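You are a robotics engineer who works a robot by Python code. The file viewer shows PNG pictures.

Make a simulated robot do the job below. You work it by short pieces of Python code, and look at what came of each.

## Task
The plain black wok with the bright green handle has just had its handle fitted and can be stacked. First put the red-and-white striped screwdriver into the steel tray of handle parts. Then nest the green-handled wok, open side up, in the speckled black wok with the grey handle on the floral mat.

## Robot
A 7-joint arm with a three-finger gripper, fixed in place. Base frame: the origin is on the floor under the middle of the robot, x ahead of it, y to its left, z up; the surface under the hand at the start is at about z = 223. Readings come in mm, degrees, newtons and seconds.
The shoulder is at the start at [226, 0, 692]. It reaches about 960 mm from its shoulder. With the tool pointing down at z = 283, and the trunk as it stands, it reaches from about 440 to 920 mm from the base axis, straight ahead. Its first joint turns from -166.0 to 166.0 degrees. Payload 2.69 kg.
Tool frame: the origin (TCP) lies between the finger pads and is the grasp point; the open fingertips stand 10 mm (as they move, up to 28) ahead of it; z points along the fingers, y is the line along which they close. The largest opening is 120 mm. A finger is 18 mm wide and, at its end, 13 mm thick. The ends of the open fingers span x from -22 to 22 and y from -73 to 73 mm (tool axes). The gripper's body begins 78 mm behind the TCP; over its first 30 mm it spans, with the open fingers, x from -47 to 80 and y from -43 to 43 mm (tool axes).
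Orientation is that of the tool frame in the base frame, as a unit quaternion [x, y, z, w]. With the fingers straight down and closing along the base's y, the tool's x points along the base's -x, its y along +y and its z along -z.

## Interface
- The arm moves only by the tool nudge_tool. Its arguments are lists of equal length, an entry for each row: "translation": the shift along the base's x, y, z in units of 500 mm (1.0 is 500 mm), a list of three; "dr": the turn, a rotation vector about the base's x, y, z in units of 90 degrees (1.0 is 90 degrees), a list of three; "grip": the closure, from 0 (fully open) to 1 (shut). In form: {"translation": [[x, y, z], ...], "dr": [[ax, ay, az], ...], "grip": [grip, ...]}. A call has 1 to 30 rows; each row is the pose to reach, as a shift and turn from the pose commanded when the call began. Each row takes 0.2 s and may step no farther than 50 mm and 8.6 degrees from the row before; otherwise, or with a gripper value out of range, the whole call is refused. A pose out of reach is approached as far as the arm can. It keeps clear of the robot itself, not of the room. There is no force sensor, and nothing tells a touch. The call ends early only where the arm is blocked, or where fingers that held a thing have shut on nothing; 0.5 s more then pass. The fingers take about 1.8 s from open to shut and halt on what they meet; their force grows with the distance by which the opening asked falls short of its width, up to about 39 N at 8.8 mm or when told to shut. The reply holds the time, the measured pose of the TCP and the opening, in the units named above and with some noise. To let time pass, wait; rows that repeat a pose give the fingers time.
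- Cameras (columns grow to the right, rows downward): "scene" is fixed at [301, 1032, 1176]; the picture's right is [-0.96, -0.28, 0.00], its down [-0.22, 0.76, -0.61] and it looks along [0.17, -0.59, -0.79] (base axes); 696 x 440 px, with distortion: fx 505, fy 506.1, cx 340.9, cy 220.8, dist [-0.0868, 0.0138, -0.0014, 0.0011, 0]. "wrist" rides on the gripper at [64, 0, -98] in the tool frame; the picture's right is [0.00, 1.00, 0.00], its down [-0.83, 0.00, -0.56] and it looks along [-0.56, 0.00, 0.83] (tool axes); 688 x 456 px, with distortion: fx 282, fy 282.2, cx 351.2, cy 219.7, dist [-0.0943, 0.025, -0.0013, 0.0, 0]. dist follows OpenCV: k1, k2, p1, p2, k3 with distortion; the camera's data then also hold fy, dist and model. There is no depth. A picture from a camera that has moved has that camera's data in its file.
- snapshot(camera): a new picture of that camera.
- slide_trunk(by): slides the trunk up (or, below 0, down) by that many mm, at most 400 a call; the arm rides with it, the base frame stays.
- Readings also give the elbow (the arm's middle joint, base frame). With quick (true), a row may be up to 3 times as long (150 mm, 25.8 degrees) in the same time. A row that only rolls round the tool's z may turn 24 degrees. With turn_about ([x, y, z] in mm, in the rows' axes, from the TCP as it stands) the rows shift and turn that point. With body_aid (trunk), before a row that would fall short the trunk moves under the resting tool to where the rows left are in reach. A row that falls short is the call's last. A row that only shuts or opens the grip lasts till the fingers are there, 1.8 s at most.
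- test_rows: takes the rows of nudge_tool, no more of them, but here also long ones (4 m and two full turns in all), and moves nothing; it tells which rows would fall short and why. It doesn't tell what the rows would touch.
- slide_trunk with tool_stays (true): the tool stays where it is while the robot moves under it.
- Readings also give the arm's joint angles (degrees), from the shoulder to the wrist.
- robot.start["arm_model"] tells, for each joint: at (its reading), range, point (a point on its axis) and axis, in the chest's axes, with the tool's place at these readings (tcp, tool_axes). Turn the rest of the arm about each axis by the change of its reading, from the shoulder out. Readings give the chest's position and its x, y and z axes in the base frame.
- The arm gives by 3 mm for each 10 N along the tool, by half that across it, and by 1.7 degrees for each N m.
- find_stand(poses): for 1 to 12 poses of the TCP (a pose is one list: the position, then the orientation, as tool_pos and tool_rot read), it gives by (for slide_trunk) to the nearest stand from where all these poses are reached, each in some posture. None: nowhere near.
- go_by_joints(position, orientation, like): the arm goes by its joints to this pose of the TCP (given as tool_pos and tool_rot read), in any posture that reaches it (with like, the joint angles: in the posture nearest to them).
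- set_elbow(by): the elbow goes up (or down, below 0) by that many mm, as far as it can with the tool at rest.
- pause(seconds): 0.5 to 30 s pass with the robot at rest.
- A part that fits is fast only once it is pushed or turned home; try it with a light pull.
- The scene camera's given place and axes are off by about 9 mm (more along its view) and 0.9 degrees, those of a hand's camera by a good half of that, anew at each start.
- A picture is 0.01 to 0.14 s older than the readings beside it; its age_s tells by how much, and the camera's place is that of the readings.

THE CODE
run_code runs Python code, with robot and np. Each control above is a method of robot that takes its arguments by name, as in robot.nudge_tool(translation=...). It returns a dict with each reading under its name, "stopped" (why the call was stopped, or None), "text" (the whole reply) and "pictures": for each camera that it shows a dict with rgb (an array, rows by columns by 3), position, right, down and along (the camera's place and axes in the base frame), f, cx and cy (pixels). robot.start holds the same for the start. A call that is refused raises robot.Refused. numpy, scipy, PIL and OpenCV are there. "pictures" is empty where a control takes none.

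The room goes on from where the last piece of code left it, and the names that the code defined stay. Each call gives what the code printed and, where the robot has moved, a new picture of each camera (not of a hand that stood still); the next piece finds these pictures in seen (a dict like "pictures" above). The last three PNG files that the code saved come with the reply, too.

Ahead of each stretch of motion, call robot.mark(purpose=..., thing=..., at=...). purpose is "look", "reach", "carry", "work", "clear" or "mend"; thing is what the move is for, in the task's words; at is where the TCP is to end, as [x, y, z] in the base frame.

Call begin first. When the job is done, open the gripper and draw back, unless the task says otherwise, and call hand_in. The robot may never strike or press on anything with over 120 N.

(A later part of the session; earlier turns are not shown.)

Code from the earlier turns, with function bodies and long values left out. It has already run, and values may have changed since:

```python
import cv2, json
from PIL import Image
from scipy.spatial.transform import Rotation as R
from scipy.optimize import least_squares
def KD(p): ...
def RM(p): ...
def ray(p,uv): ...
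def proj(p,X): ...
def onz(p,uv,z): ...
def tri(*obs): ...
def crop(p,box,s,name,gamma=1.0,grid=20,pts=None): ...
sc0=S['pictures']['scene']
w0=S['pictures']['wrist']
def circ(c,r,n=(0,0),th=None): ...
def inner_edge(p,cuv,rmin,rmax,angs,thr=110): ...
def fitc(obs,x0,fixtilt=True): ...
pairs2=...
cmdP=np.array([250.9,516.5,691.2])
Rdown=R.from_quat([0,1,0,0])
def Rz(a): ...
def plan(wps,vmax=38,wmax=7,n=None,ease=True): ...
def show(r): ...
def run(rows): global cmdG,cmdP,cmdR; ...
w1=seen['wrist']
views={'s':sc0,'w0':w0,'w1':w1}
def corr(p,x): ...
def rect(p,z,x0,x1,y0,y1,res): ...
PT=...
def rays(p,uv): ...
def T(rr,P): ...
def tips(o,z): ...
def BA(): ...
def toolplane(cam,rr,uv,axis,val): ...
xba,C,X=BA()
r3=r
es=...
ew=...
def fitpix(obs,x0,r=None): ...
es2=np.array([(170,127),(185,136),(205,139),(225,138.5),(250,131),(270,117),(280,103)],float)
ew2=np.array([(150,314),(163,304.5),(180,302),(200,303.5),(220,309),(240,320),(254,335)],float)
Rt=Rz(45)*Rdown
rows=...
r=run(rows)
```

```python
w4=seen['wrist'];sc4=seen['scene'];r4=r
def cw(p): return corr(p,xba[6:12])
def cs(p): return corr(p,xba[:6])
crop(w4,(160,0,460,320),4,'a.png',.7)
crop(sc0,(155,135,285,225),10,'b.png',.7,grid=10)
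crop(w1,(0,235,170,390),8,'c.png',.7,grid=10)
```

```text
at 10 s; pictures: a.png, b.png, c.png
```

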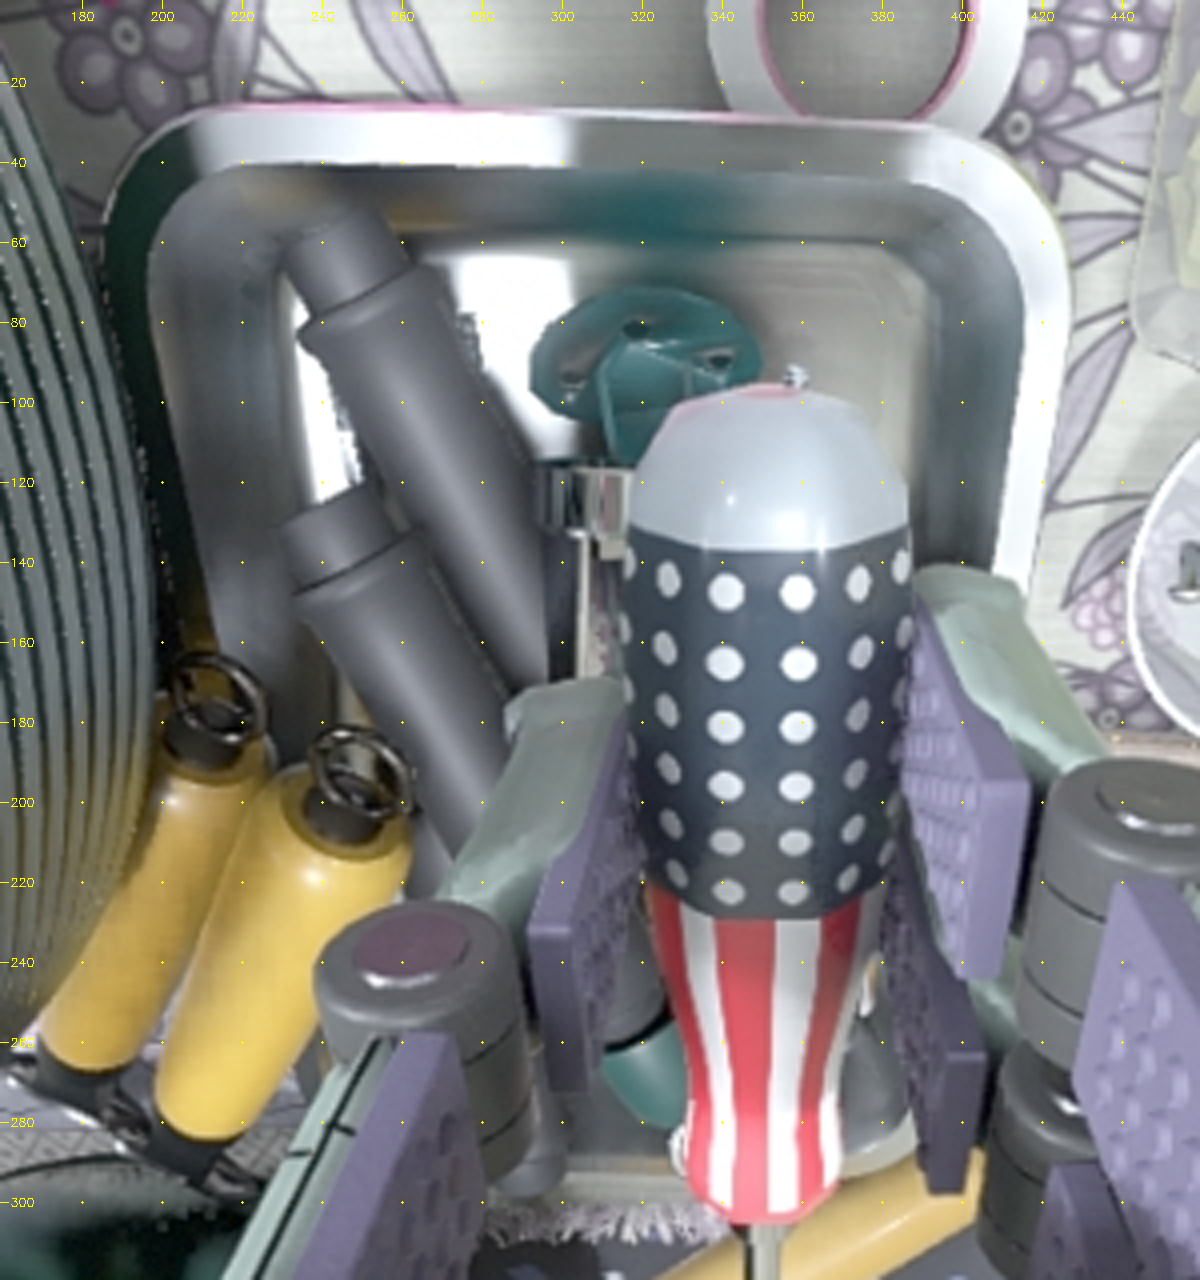

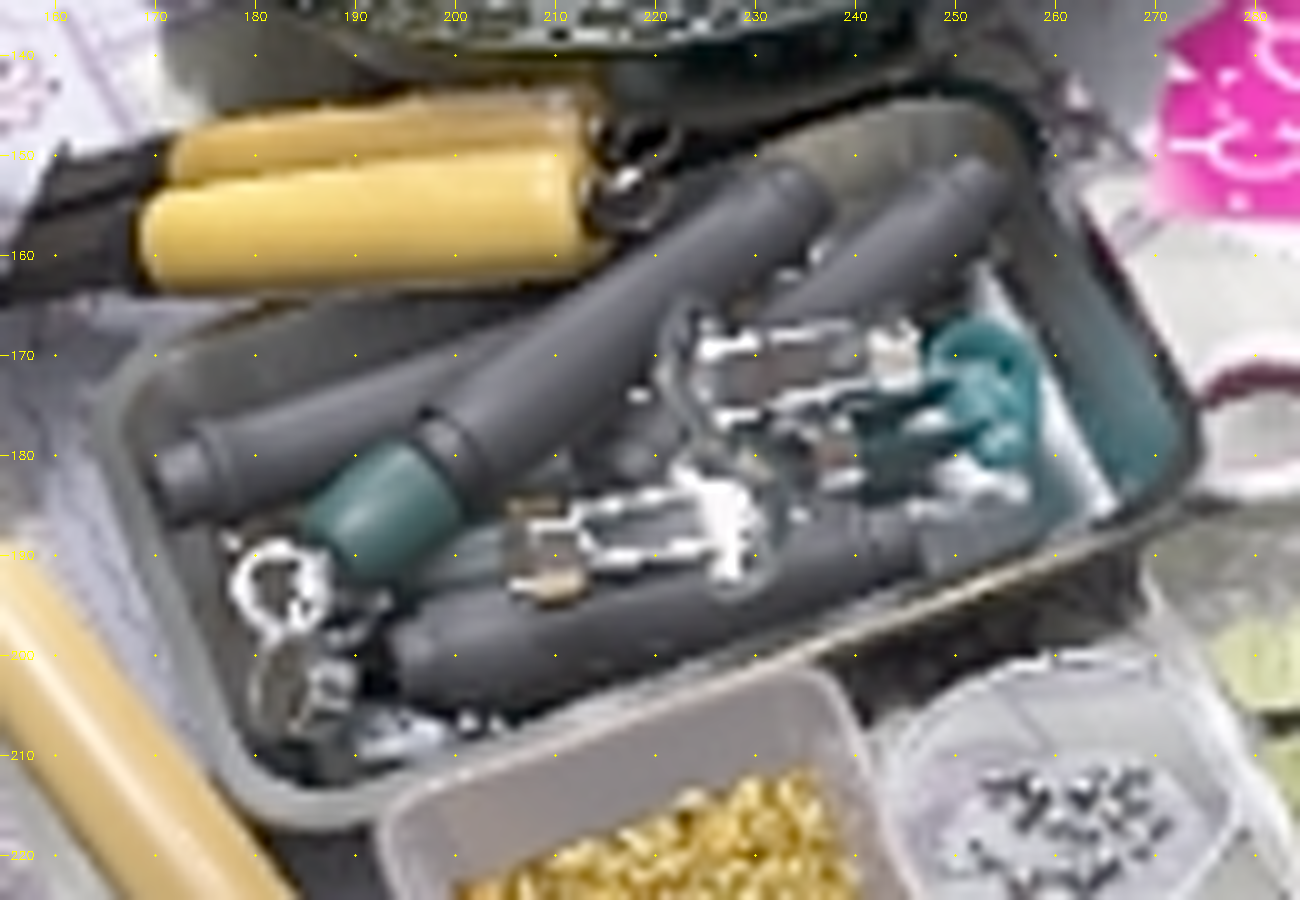

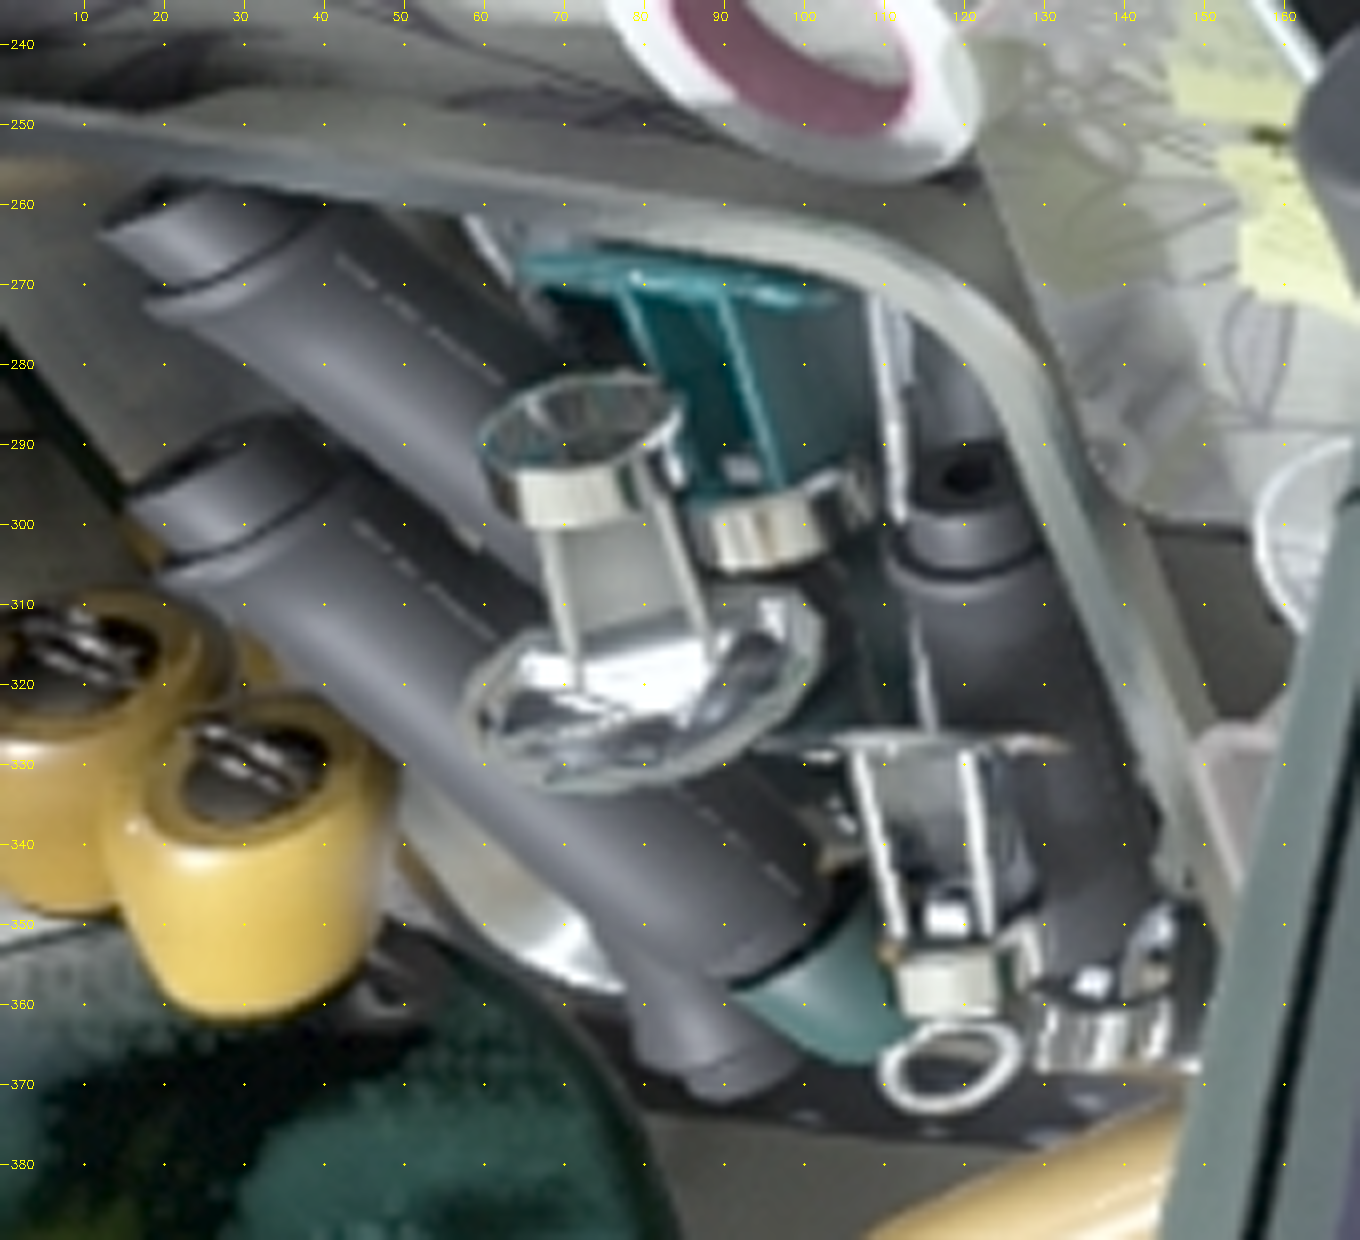

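```python
def rectg(p,z,x0,x1,y0,y1,res,g=.7,step=50):
    im=(255*(rect(p,z,x0,x1,y0,y1,res)/255.)**g).astype(np.uint8)
    for x in range((x0//step+1)*step,x1,step):
        cv2.putText(im,str(x),(int((x-x0)/res)-12,12),0,.4,(255,255,0),1)
        for y in range((y0//step+1)*step,y1,step):
            cv2.circle(im,(int((x-x0)/res),int((y1-y)/res)),2,(255,0,0),-1);cv2.putText(im,str(y),(0,int((y1-y)/res)+4),0,.4,(255,255,0),1)
    return im
ims=[rectg(p,260,670,1000,150,480,.5) for p in (C['s'],C['w0'],C['w1'],cw(w4))]
Image.fromarray(np.vstack([np.hstack(ims[:2]),np.hstack(ims[2:])])).save('d.png')
crop(w0,(220,260,335,350),11,'e.png',.7,grid=10)
```

```text
at 10 s; pictures: d.png, e.png
```

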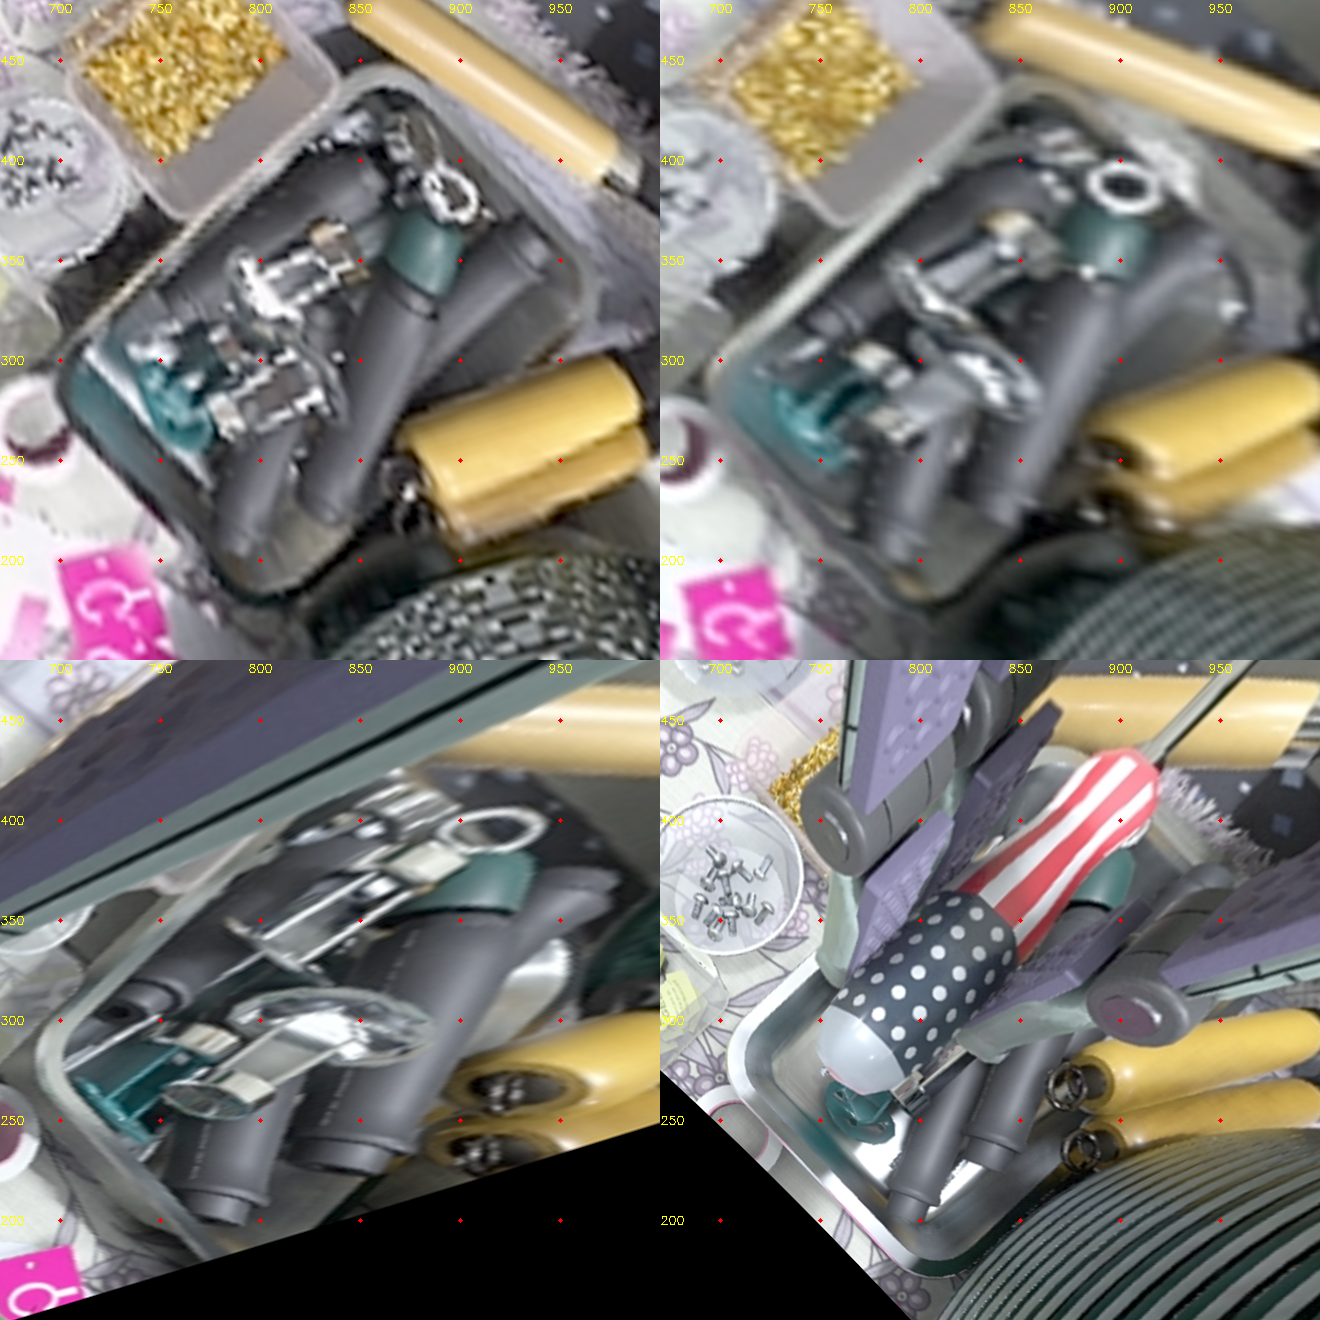

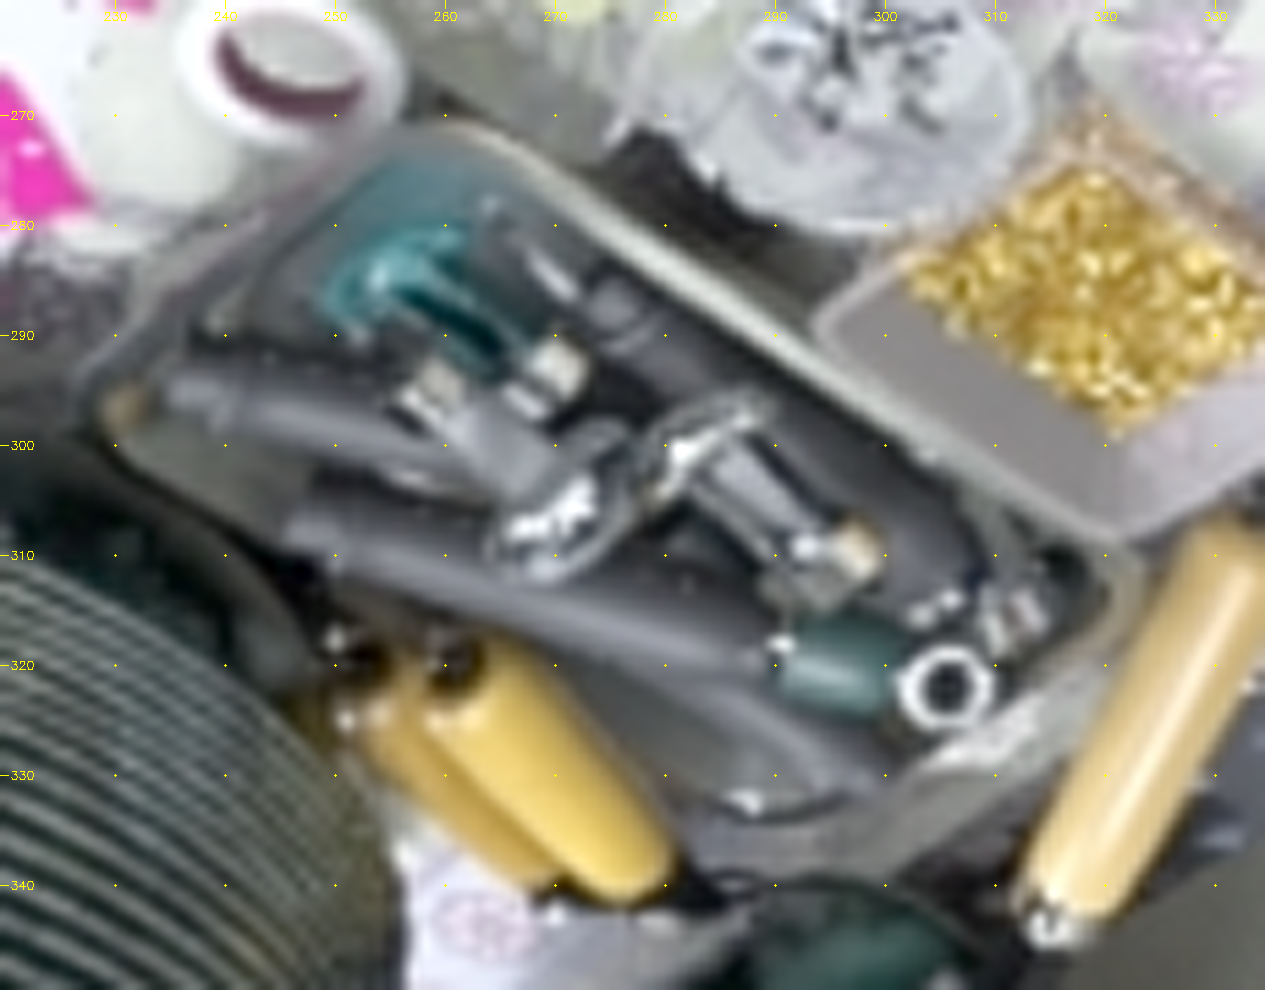

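```python
C['w4']=cw(w4)
U=np.array([np.cos(np.radians(45)),np.sin(np.radians(45)),0]);V=np.array([-U[1],U[0],0]);O=np.array([833,311,0.])
def tr(P): P=np.array(P)-O;return np.array([P@U,P@V,P[2]]).round(1)
F={'b1 ring':dict(s=(244,170),w0=(259,295),w1=(72,291),w4=(309,124)),'b1 fl':dict(s=(226,174),w0=(270,305),w1=(80,321)),
'b2 fl':dict(s=(227,187),w0=(283,300),w1=(113,328)),'b2 ring':dict(s=(209,190),w0=(295,311),w1=(119,354)),
'b3 fl':dict(s=(253,174),w0=(255,285),w1=(85,268),w4=(321,90)),'b3 ring':dict(s=(238,180),w0=(269,294),w1=(97,297)),
'h4 a':dict(s=(246,189),w0=(274,286),w1=(120,295)),'h4 b':dict(s=(195,201),w0=(306,313)),'ring5':dict(s=(183,203),w0=(311,316),w1=(137,364)),
'h1 a':dict(s=(253.5,152.5),w0=(235,294),w4=(242,56)),'h2 a':dict(s=(235,153),w0=(246,306),w1=(27,293),w4=(242,127)),
'b2 fl left':dict(s=(229,194.5),w0=(289.5,296),w1=(133,327.5)),'b1 fl left':dict(w0=(276.5,299),w1=(102,312)),'b1 fl right':dict(s=(222,164),w0=(263.5,310),w1=(57,326)),
'screw':dict(w0=(264,278),w4=(358,93)),'hook':dict(s=(182.5,193),w0=(305.5,321.8),w1=(118.3,368))}
for k,o in F.items():
    P,e=tri(*[(C[v],uv) for v,uv in o.items()]);print(k,P,tr(P),e)
for z in (255,260,265):
    print('z',z)
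    for nm,v,uv in (('near out','w4',(300,27)),('near in','w4',(300,41)),('left out','w4',(423,110)),('left in','w4',(412,110)),('right in','w4',(203,110)),('near out','w1',(60,256)),('near in','w1',(60,261)),('left in','w1',(132,310)),('left out','w1',(140,310)),('left in','s',(245,194)),('left out','s',(245,196.5)),('left out','w0',(285,283)),('far in','s',(173,195)),('far in','w4',(310,289))):
        print('  ',nm,v,tr(onz(C[v],uv,z)))
print('floor left',tr(onz(C['w4'],(393,90),224)),'floor near',tr(onz(C['w4'],(350,61),224)))
print('tcp',tr(r4['tool_pos']))
```

```text
b1 ring [792.2 264.2 252.7] [-61.9  -4.2 252.7] [4.4, 1.7, 1.5, 2.8]
b1 fl [819.2 297.1 265.9] [-19.6  -0.1 265.9] [3.3, 2.0, 2.1]
b2 fl [800.9 334.  262.6] [ -6.4  39.  262.6] [2.5, 0.4, 2.1]
b2 ring [829.8 366.2 276.5] [ 36.8  41.3 276.5] [1.6, 0.4, 1.3]
b3 fl [772.9 253.7 231.7] [-83.    2.  231.7] [1.9, 2.8, 1.6, 1.7]
b3 ring [795.6 291.  242.9] [-40.6  12.3 242.9] [2.3, 2.9, 1.1]
h4 a [766.8 309.2 239.4] [-48.1  45.5 239.4] [3.0, 2.8, 1.0]
h4 b [857.8 393.3 259. ] [ 75.7  40.7 259. ] [2.3, 2.3]
ring5 [880.9 406.7 256.2] [101.5  33.8 256.2] [1.7, 3.2, 2.0]
h1 a [791.6 198.7 251.3] [-108.7  -50.1  251.3] [2.4, 2.1, 1.6]
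h2 a [826.4 228.1 265.4] [-63.3 -54.  265.4] [0.3, 2.9, 1.7, 2.1]
b2 fl left [788.6 352.2 257.1] [ -2.3  60.5 257.1] [1.2, 1.3, 0.5]
b1 fl left [817.2 309.6 245.4] [-12.2  10.2 245.4] [0.4, 0.4]
b1 fl right [833.4 279.9 276.7] [-21.7 -22.3 276.7] [2.6, 4.6, 2.9]
screw [755.5 278.6 224.3] [-77.7  31.9 224.3] [0.4, 0.4]
hook [889.  389.2 269.8] [ 94.9  15.7 269.8] [0.5, 1.1, 0.8]
z 255
   near out w4 [-124.1   -7.8  255. ]
   near in w4 [-116.    -8.4  255. ]
   left out w4 [-71.9  79.8 255. ]
   left in w4 [-71.7  71.6 255. ]
   right in w4 [-71.5 -85.9 255. ]
   near out w1 [-127.7    8.2  255. ]
   near in w1 [-119.1    4.6  255. ]
   left in w1 [-41.3  69.3 255. ]
   left out w1 [-43.7  81.  255. ]
   left in s [-37.1  77.1 255. ]
   left out s [-34.2  84.4 255. ]
   left out w0 [-40.   88.7 255. ]
   far in s [117.1  -3.9 255. ]
   far in w4 [119.8 -17.5 255. ]
z 260
   near out w4 [-124.    -7.1  260. ]
   near in w4 [-116.    -7.6  260. ]
   left out w4 [-73.   78.6 260. ]
   left in w4 [-72.8  70.5 260. ]
   right in w4 [-72.5 -83.3 260. ]
   near out w1 [-133.2   14.8  260. ]
   near in w1 [-124.8   11.2  260. ]
   left in w1 [-48.6  74.6 260. ]
   left out w1 [-51.  86. 260.]
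   left in s [-36.2  81.5 260. ]
   left out s [-33.3  88.8 260. ]
   left out w0 [-42.5  93.5 260. ]
   far in s [117.1   1.  260. ]
   far in w4 [114.3 -16.5 260. ]
z 265
   near out w4 [-123.8   -6.3  265. ]
   near in w4 [-116.    -6.9  265. ]
   left out w4 [-74.   77.3 265. ]
   left in w4 [-73.8  69.5 265. ]
   right in w4 [-73.6 -80.8 265. ]
   near out w1 [-138.7   21.4  265. ]
   near in w1 [-130.5   17.9  265. ]
   left in w1 [-56.   79.9 265. ]
   left out w1 [-58.4  91.1 265. ]
   left in s [-35.2  85.9 265. ]
   left out s [-32.4  93.2 265. ]
   left out w0 [-45.1  98.4 265. ]
   far in s [117.2   5.8 265. ]
   far in w4 [108.9 -15.5 265. ]
floor left [-80.9  60.5 224. ] floor near [-101.9   25.   224. ]
tcp [-56.7  26.4 385.2]
at 10 s; pictures: none, as the robot has not moved
```

```python
def match(ca,cb,z,box,res=1.0,half=22,srch=14,step=35,thr=.72):
    x0,x1,y0,y1=box
    A=rect(ca,z,*box,res);B=rect(cb,z,*box,res)
    g=lambda I:cv2.GaussianBlur(cv2.cvtColor(I,cv2.COLOR_RGB2GRAY).astype(np.float32),(0,0),1.5)-cv2.GaussianBlur(cv2.cvtColor(I,cv2.COLOR_RGB2GRAY).astype(np.float32),(0,0),8)
    a,b=g(A),g(B);out=[]
    for i in range(half+srch,a.shape[0]-half-srch,step):
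        for j in range(half+srch,a.shape[1]-half-srch,step):
            if (A[i-half:i+half,j-half:j+half].max(2)<45).any(): continue
            m=cv2.matchTemplate(b[i-half-srch:i+half+srch+1,j-half-srch:j+half+srch+1],a[i-half:i+half+1,j-half:j+half+1],cv2.TM_CCOEFF_NORMED)
            k,l=np.unravel_index(m.argmax(),m.shape)
            if m.max()<thr or min(k,l)==0 or max(k,l)==2*srch: continue
            hy=m[k-1,l]-2*m[k,l]+m[k+1,l];hx=m[k,l-1]-2*m[k,l]+m[k,l+1];hxy=(m[k+1,l+1]+m[k-1,l-1]-m[k+1,l-1]-m[k-1,l+1])/4
            ev=np.linalg.eigvalsh(-np.array([[hx,hxy],[hxy,hy]]))
            if ev[0]<.3*ev[1]: continue
            dy=k-srch+.5*(m[k-1,l]-m[k+1,l])/hy;dx=l-srch+.5*(m[k,l-1]-m[k,l+1])/hx
            Pa=[x0+j*res,y1-i*res,z];Pb=[Pa[0]+dx*res,Pa[1]-dy*res,z]
            out.append((Pa,proj(ca,Pa)[0],proj(cb,Pb)[0],round(float(dx*res),1),round(float(-dy*res),1),round(float(m.max()),2)))
    return out
m4=match(C['w4'],C['s'],221,(500,800,150,700),step=25)
for m in m4: print(m[0],m[3:])
views['w4']=w4
for i,m in enumerate(m4): PT['m4_%d'%i]=({'w4':tuple(m[1]),'s':tuple(m[2])},None)
print(proj(C['w4'],X['bit']))
crop(w4,(520,120,688,300),5,'a.png',1)
```

```text
[636.0, 564.0, 221] (-3.3, -2.4, 0.79)
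[611.0, 539.0, 221] (-1.8, -1.8, 0.72)
[636.0, 539.0, 221] (-3.2, -1.0, 0.81)
[611.0, 514.0, 221] (-2.4, -0.7, 0.82)
[636.0, 514.0, 221] (-3.2, -0.5, 0.92)
[661.0, 514.0, 221] (-3.0, -0.3, 0.76)
[611.0, 489.0, 221] (-3.0, -0.6, 0.95)
[636.0, 489.0, 221] (-3.3, -0.5, 0.95)
[661.0, 489.0, 221] (-3.4, -0.3, 0.9)
[686.0, 489.0, 221] (-4.0, -0.4, 0.73)
[611.0, 464.0, 221] (-3.0, -0.7, 0.97)
[636.0, 464.0, 221] (-3.4, -0.4, 0.94)
[661.0, 464.0, 221] (-3.4, -0.2, 0.95)
[686.0, 464.0, 221] (-3.6, -0.6, 0.84)
[586.0, 439.0, 221] (-2.7, -0.6, 0.95)
[611.0, 439.0, 221] (-3.4, -0.4, 0.93)
[636.0, 439.0, 221] (-3.3, -0.2, 0.94)
[661.0, 439.0, 221] (-3.2, -0.2, 0.92)
[686.0, 439.0, 221] (-3.4, -0.3, 0.8)
[586.0, 414.0, 221] (-3.3, -0.3, 0.92)
[611.0, 414.0, 221] (-3.3, -0.4, 0.82)
[636.0, 414.0, 221] (-3.5, -0.3, 0.83)
[661.0, 414.0, 221] (-3.4, -0.2, 0.77)
[586.0, 389.0, 221] (-3.0, -0.6, 0.8)
[[612.17230639 198.53762182]]
at 10 s; pictures: a.png
```

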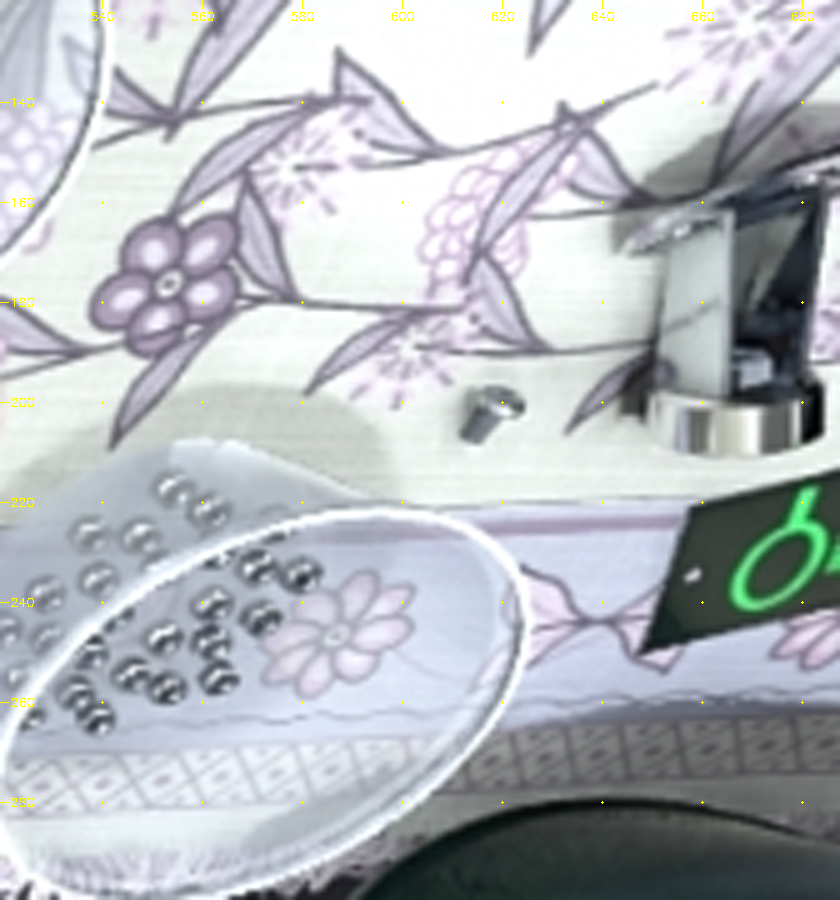

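```python
for i in range(len(m4)):
    if m4[i][5]<.9 or i%2: PT.pop('m4_%d'%i)
PT['fl2'][0]['w4']=(586.7,246.7);PT['bit'][0]['w4']=(617.5,202)
PT['screw']=({'w0':(264,278),'w4':(358,93)},None)
PT['neck'][0].pop('w2')
xba,C,X=BA()
for k,o in F.items():
    P,e=tri(*[(C[v],uv) for v,uv in o.items()]);print(k,P,tr(P),e)
z=255
for nm,v,uv in (('near in','w4',(300,41)),('left in','w4',(412,110)),('near in','w1',(60,261)),('left in','w1',(132,310)),('left in','s',(245,194))):
    print('  ',nm,v,tr(onz(C[v],uv,z)))
print('floor left',tr(onz(C['w4'],(393,90),224)),'floor near',tr(onz(C['w4'],(350,61),224)))
Ri=R.from_quat(r3['tool_rot']).inv()
sdT={k:Ri.apply(X[k]-np.array(r3['tool_pos'])) for k in ('butt','neck','tip')}
print(sdT,proj(C['w4'],T(r4,list(sdT.values()))))
```

```text
scene [-1.76  1.17 13.22  0.02  0.48  0.17] wrist [ 0.65 -2.46 11.1  -0.21 -0.16  0.04] 
A [402.047 345.421 309.069 156.999   0.002   0.006] 
B [373.469 673.451 324.737 157.423  -0.006  -0.005] rms 0.68
fl1 [192.6 505.3 219.6] [0.2, 0.2, 0.1]
fl2 [669.5 595.  219.8] [0.2, 0.4, 0.0]
tB [ 466.5 -343.5   -0.1] [0.3, 0.3]
tC [ 255.3 -130.     0. ] [0.4, 0.3]
riv1 [516.8 251.8 296.8] [0.3, 0.2, 0.0]
riv2 [502.8 244.2 287.7] [0.2, 0.1, 0.1]
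riv3 [496.2 230.5 296.2] [0.1, 0.1, 0.0]
tip [466.5 427.2 233.5] [0.3, 0.4, 0.2, 0.1]
neck [415.2 353.9 238. ] [0.1, 0.3, 0.1]
mid [382.9 307.5 241.5] [0.3, 0.4, 0.2]
butt [354.6 266.7 243.3] [0.1, 0.3, 0.2, 0.1]
ring [891.6 390.  269. ] [0.2, 0.7, 0.2]
bit [622.5 550.7 222.8] [0.8, 1.1, 0.1]
tape [699.7 241.  234. ] [0.3, 1.0, 0.1]
n1 [186.3 734.3 218. ] [0.1, 0.1]
n2 [114.9 669.2 216.1] [0.1, 0.0]
n3 [153.8 698.3 216.2] [0.1, 0.0]
m4_4 [634.5 514.5 219.4] [0.1, 0.2]
m4_6 [609.5 489.3 219.6] [0.0, 0.1]
m4_8 [659.7 489.6 219.3] [0.1, 0.2]
m4_10 [609.6 464.2 219.6] [0.0, 0.1]
m4_12 [659.7 464.5 219.2] [0.1, 0.2]
m4_14 [584.5 439.  219.6] [0.0, 0.0]
m4_16 [634.6 439.4 219.2] [0.1, 0.2]
screw [755.1 277.9 223.9] [0.8, 0.1]
[[0.1, 0.3], [0.3, 0.4], [-0.2, -0.0], [0.1, 0.8], [0.3, -1.9], [-0.2, -0.3], [-0.2, 0.4], [-0.6, 0.4]]
b1 ring [793.4 264.4 251.5] [-61.   -4.9 251.5] [3.7, 1.9, 1.8, 1.7]
b1 fl [821.4 297.4 264.3] [-17.8  -1.4 264.3] [3.3, 2.0, 2.3]
b2 fl [803.  334.4 261. ] [ -4.7  37.8 261. ] [2.4, 0.4, 2.2]
b2 ring [832.  366.7 275. ] [ 38.7  40.1 275. ] [1.5, 0.4, 1.4]
b3 fl [773.9 253.9 230.6] [-82.2   1.4 230.6] [1.3, 2.6, 1.4, 0.7]
b3 ring [797.7 291.2 241.3] [-39.   11.  241.3] [2.3, 2.6, 1.0]
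h4 a [768.8 309.5 237.8] [-46.5  44.3 237.8] [2.9, 2.6, 1.0]
h4 b [860.4 393.8 257. ] [ 77.9  39.2 257. ] [2.1, 2.1]
ring5 [883.2 407.5 254.6] [103.7  32.7 254.6] [1.9, 3.4, 2.1]
h1 a [792.9 198.7 250. ] [-107.8  -51.1  250. ] [1.9, 1.9, 0.4]
h2 a [827.9 228.3 264.1] [-62.1 -54.9 264.1] [0.6, 2.7, 1.4, 1.1]
b2 fl left [790.7 352.7 255.6] [ -0.4  59.4 255.6] [1.0, 1.0, 0.4]
b1 fl left [818.9 310.1 244.1] [-10.6   9.3 244.1] [0.2, 0.2]
b1 fl right [835.6 280.2 275.2] [-19.9 -23.6 275.2] [2.7, 4.9, 3.1]
screw [755.6 278.8 223.6] [-77.5  32.  223.6] [1.1, 1.1]
hook [891.4 389.9 268.3] [ 97.1  14.5 268.3] [0.6, 1.4, 1.0]
   near in w4 [-116.4   -8.7  255. ]
   left in w4 [-72.4  71.4 255. ]
   near in w1 [-119.2    4.9  255. ]
   left in w1 [-41.6  69.6 255. ]
   left in s [-35.1  77.2 255. ]
floor left [-81.5  60.4 224. ] floor near [-102.5   24.8  224. ]
{'butt': array([43.12677037, -0.7143874 , 15.90994939]), 'neck': array([-63.06004118,  -0.4465092 ,  21.19093395]), 'tip': array([-152.51693782,   -0.39366761,   25.59809096])} [[350.38086646  97.3586205 ]
 [349.48194067 296.78535087]
 [348.95986227 369.82318412]]
at 10 s; pictures: none, as the robot has not moved
```

```python
def trinv(u,v,z): return O+U*u+V*v+np.array([0,0,z])
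Rrel=Rz(35)*R.from_euler('y',-20,degrees=True)*Rdown
Prel=trinv(-106,39,253)-Rrel.apply(sdT['butt'])
for k,v in sdT.items(): print(k,tr(Prel+Rrel.apply(v)))
for p in ([22,33,27],[-22,33,27],[9,-33,27],[-9,-33,27],[80,0,-78]): print(p,tr(Prel+Rrel.apply(p)))
print(Prel)
rows=plan([(Prel+[0,0,40],Rz(36.5)*R.from_euler('y',-17,degrees=True)*Rdown,.87),(Prel,Rrel,.87)],vmax=22,wmax=5)
t=robot.test_rows(**rows)['text'];print(len(rows['grip']),t)
if t.startswith('every'):
    robot.mark(purpose='carry',thing='red-and-white striped screwdriver',at=Prel.round().tolist())
    r=run(rows)
```

```text
butt [-106.   39.  253.]
neck [ -5.9  21.6 284.4]
tip [ 78.4   6.8 310.8]
[22, 33, 27] [-76.9  68.1 249.8]
[-22, 33, 27] [-36.1  60.9 264.9]
[9, -33, 27] [-76.3   1.  254.3]
[-9, -33, 27] [-59.6  -2.  260.4]
[80, 0, -78] [-171.6   51.3  328.6]
[758.7992064  284.33261391 282.70068622]
9 every row is in reach
{'stopped': None, 'clock': 11.9, 'tool_pos': [760.5, 283.2, 280.6], 'tool_rot': [-0.298, 0.939, 0.054, 0.165], 'opening': 27.6, 'joint angles': [19.8, 77.4, -105.6, 90.4, -117.4, 59.7, -135.5], 'elbow': [567.4, -86.7, 603.3]}
cmd [758.8 284.3 282.7] err [ 1.7 -1.1 -2.1] [0.14 0.11 0.25]
at 12 s; pictures: scene, wrist
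```

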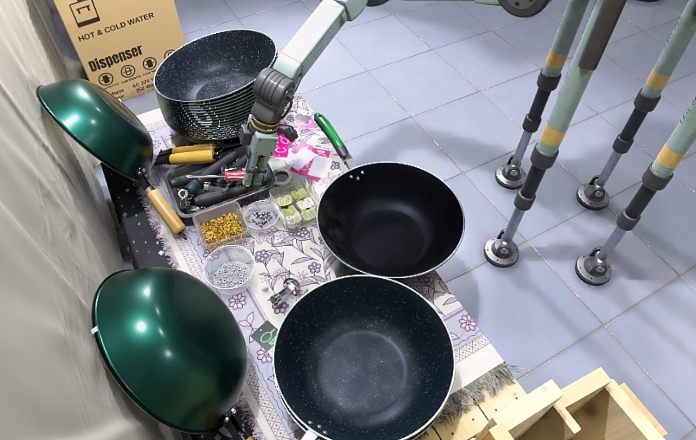

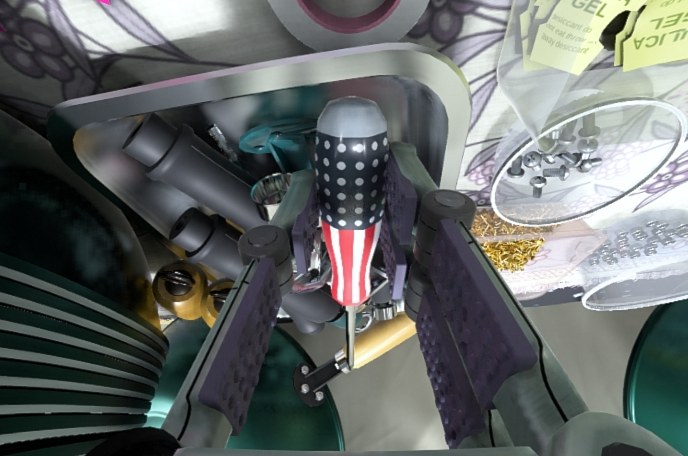

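```python
w5=seen['wrist'];sc5=seen['scene'];r5=r
pts=[tri(*[(C[v],uv) for v,uv in o.items()])[0] for o in F.values()]
crop(w5,(220,60,480,350),4,'a.png',.6,pts=proj(cw(w5),pts))
crop(sc5,(155,125,295,225),9,'b.png',.7,grid=10)
```

```text
at 12 s; pictures: a.png, b.png
```

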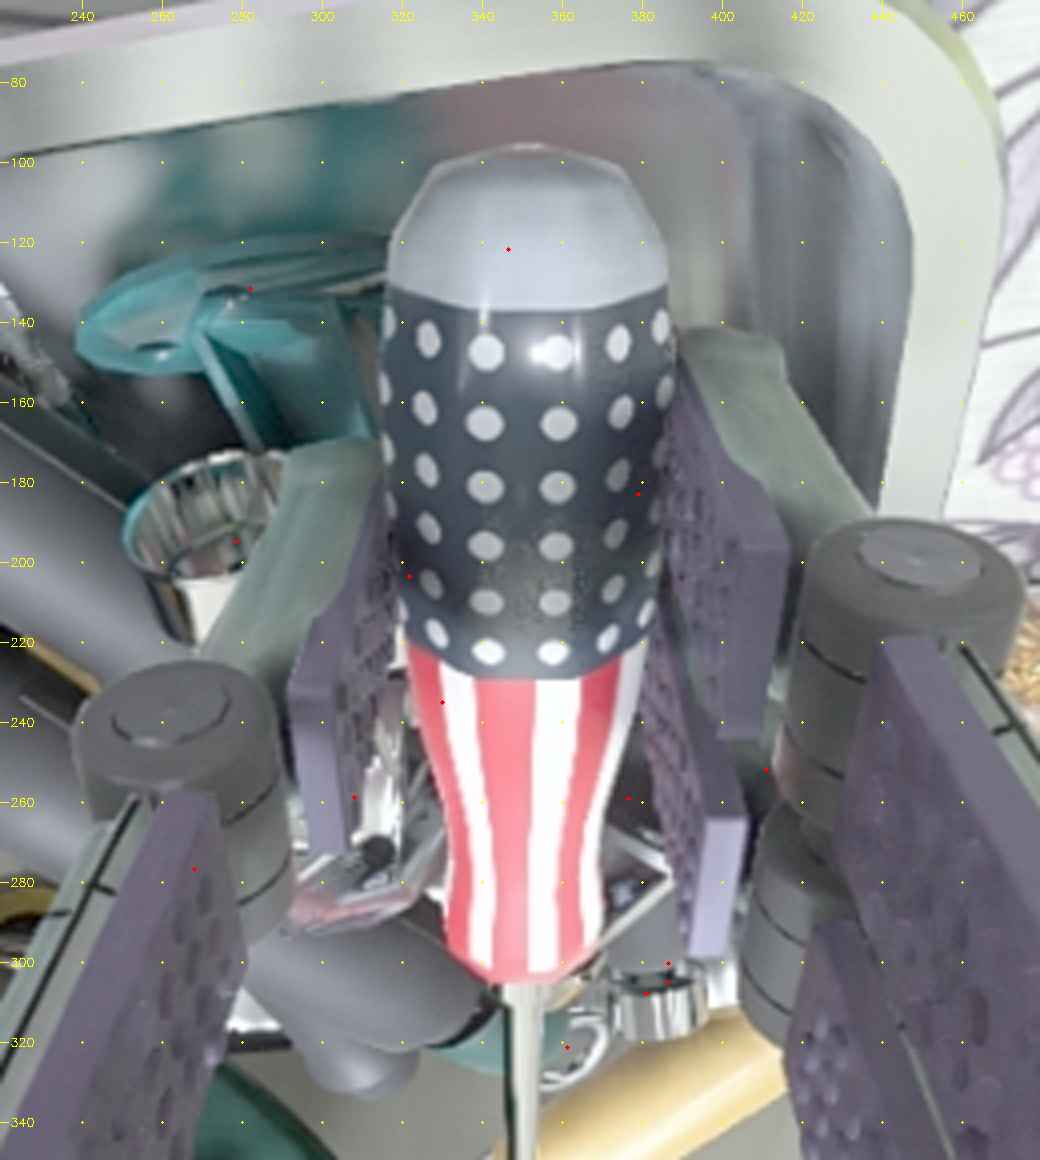

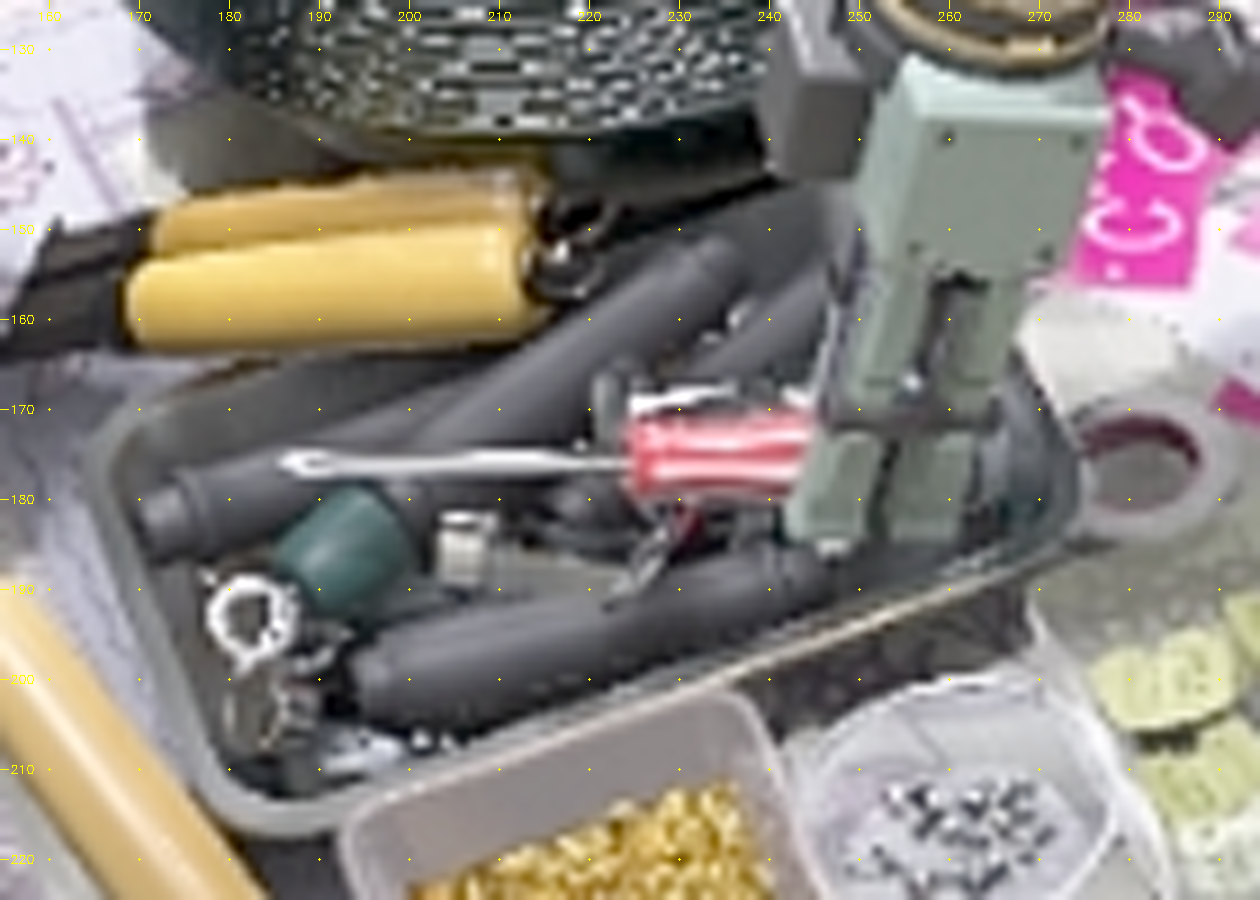

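```python
ims=[]
for p in (sc0,sc4,sc5):
    crop(p,(185,155,265,210),10,'t.png',.7,grid=10);ims.append(np.array(Image.open('t.png')))
Image.fromarray(np.vstack(ims)).save('a.png')
crop(w5,(280,230,420,350),9,'b.png',.7,grid=10)
import os;os.remove('t.png')
```

```text
at 12 s; pictures: a.png, b.png
```

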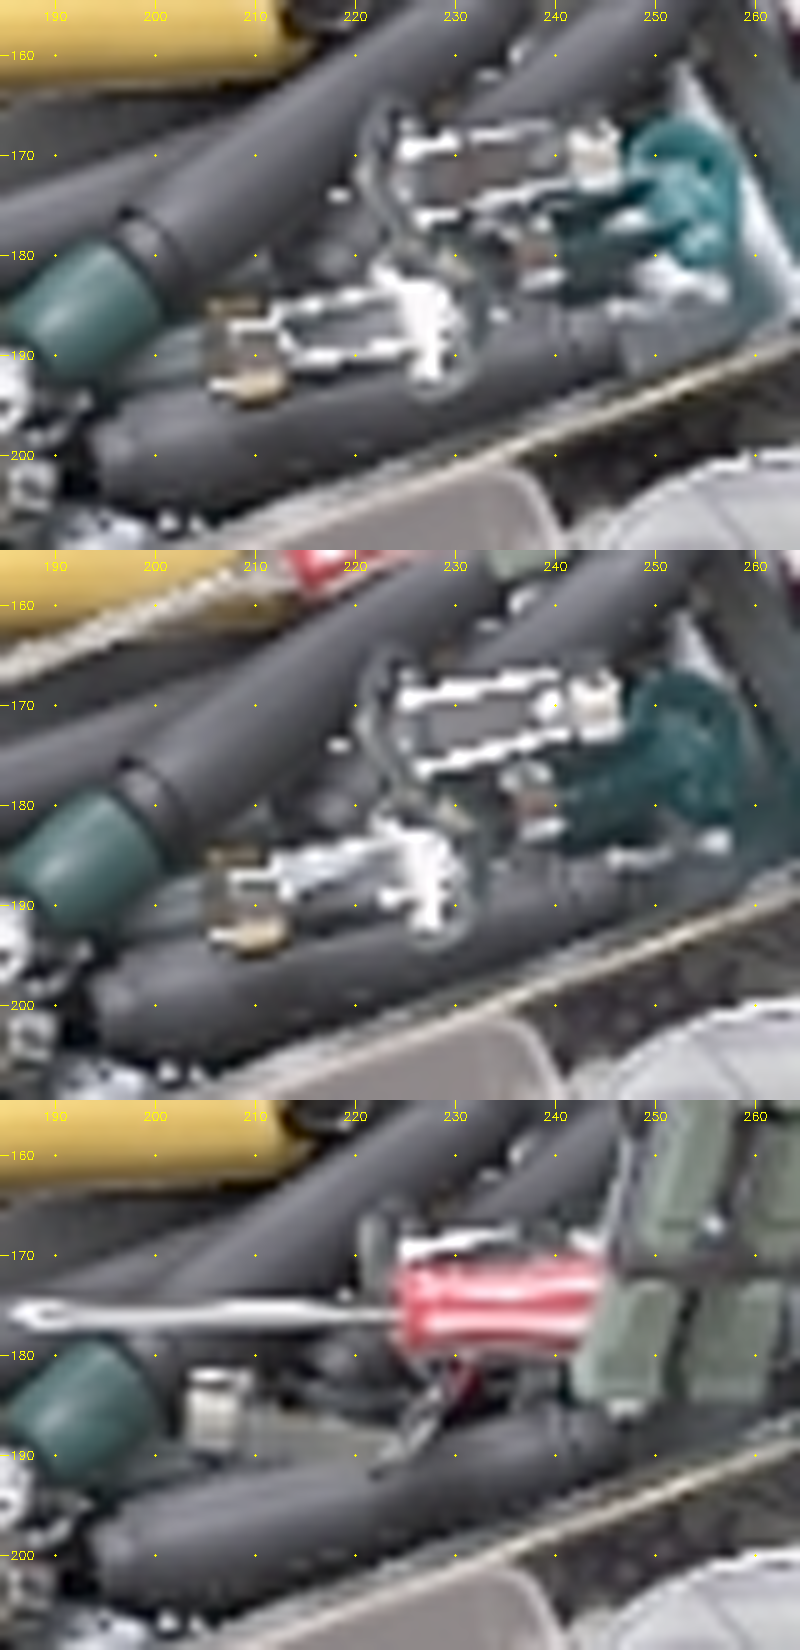

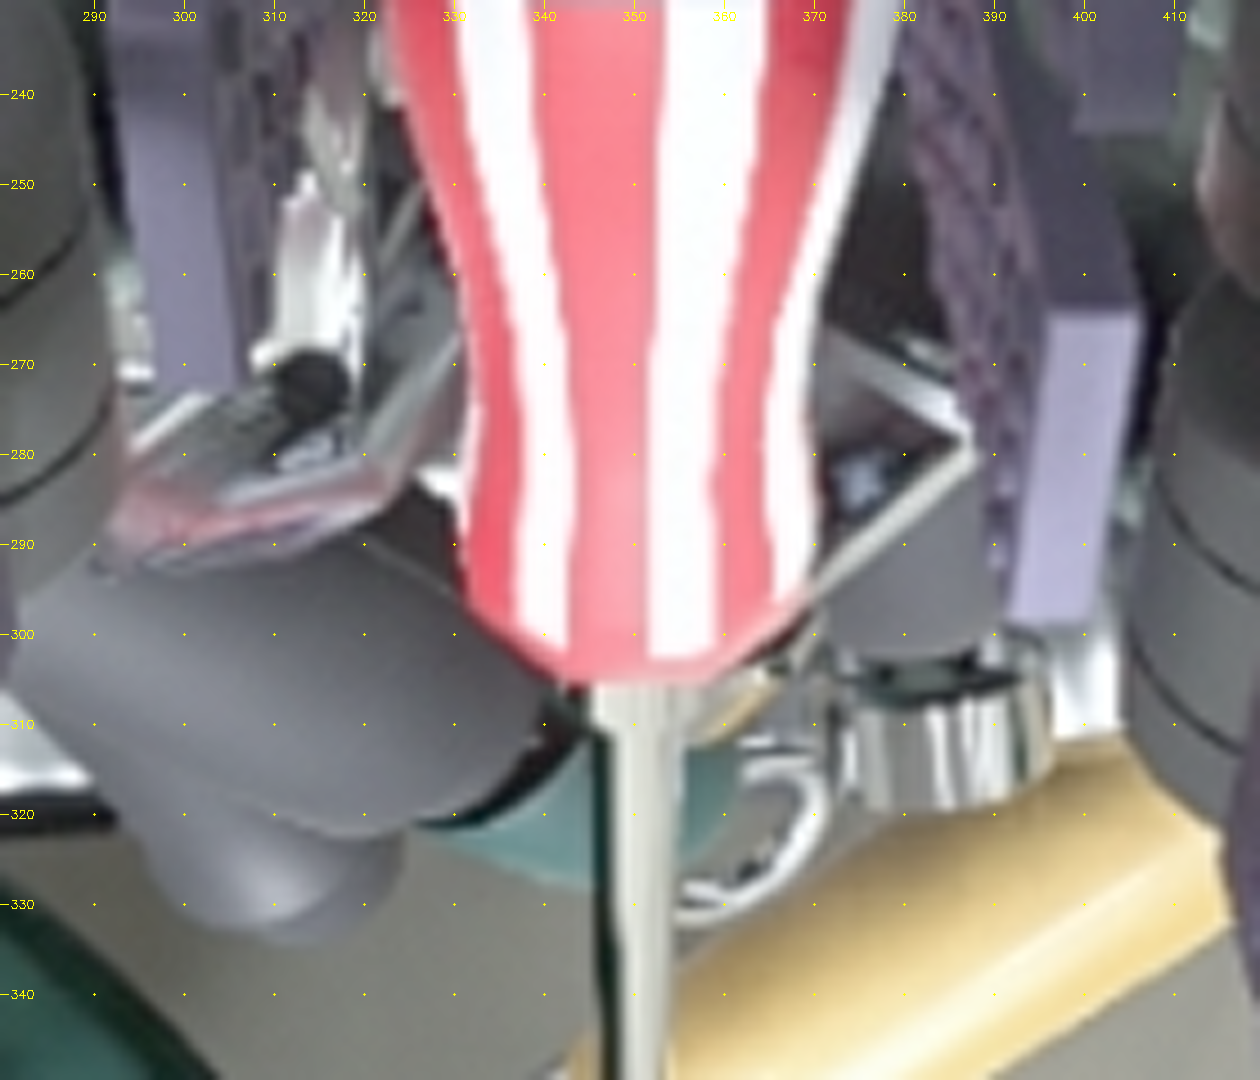

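```python
print('flange corner',[ (tr(P),e) for P,e in [tri((cs(sc5),uv),(cw(w5),(388,280))) for uv in ((233,181.5),(228,186),(222,192))]])
R6=Rz(45)*R.from_euler('y',-16,degrees=True)*Rdown
P6=trinv(-108,55,300)-R6.apply(sdT['butt'])
rows=plan([(cmdP+[0,0,26],Rrel,.87),(P6,R6,.87)],vmax=14,wmax=4)
robot.mark(purpose='mend',thing='loose bracket in the steel tray of handle parts',at=P6.round().tolist())
r=run(rows)
```

```text
flange corner [(array([-19.4,  45.8, 280. ]), [2.4, 2.4]), (array([ -4.8,  46. , 272.9]), [3.2, 3.2]), (array([ 13.4,  46.5, 263.7]), [4.6, 4.6])]
{'stopped': None, 'clock': 13.7, 'tool_pos': [744.1, 299.0, 326.7], 'tool_rot': [-0.378, 0.916, 0.053, 0.127], 'opening': 27.6, 'joint angles': [17.9, 82.1, -102.6, 91.3, -107.1, 64.2, -146.9], 'elbow': [575.4, -76.2, 633.2]}
cmd [743.4 300.2 327.2] err [ 0.7 -1.2 -0.5] [-0.09  0.18 -0.14]
at 14 s; pictures: scene, wrist
```

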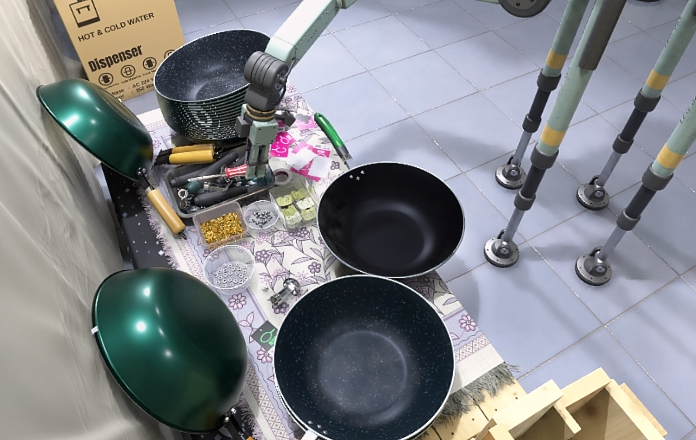

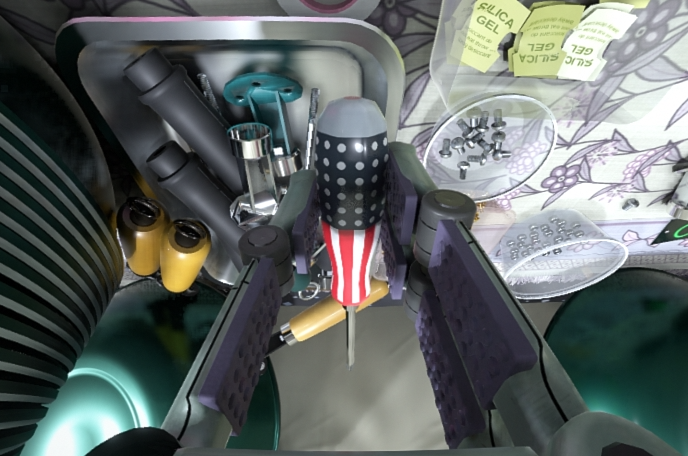

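```python
w6=seen['wrist'];sc6=seen['scene'];r6=r
ims=[]
for p in (sc0,sc5,sc6):
    crop(p,(175,160,265,212),10,'a.png',.7,grid=10);ims.append(np.array(Image.open('a.png')))
Image.fromarray(np.vstack(ims)).save('a.png')
crop(w6,(180,50,420,330),5,'b.png',.7,grid=20)
crop(w4,(620,140,688,225),10,'c.png',.8,grid=10);a=np.array(Image.open('c.png'))
crop(sc0,(262,270,307,312),20,'c.png',.8,grid=10);b=np.array(Image.open('c.png'))
Image.fromarray(np.hstack([a[:840],b])).save('c.png')
```

```text
at 14 s; pictures: a.png, b.png, c.png
```

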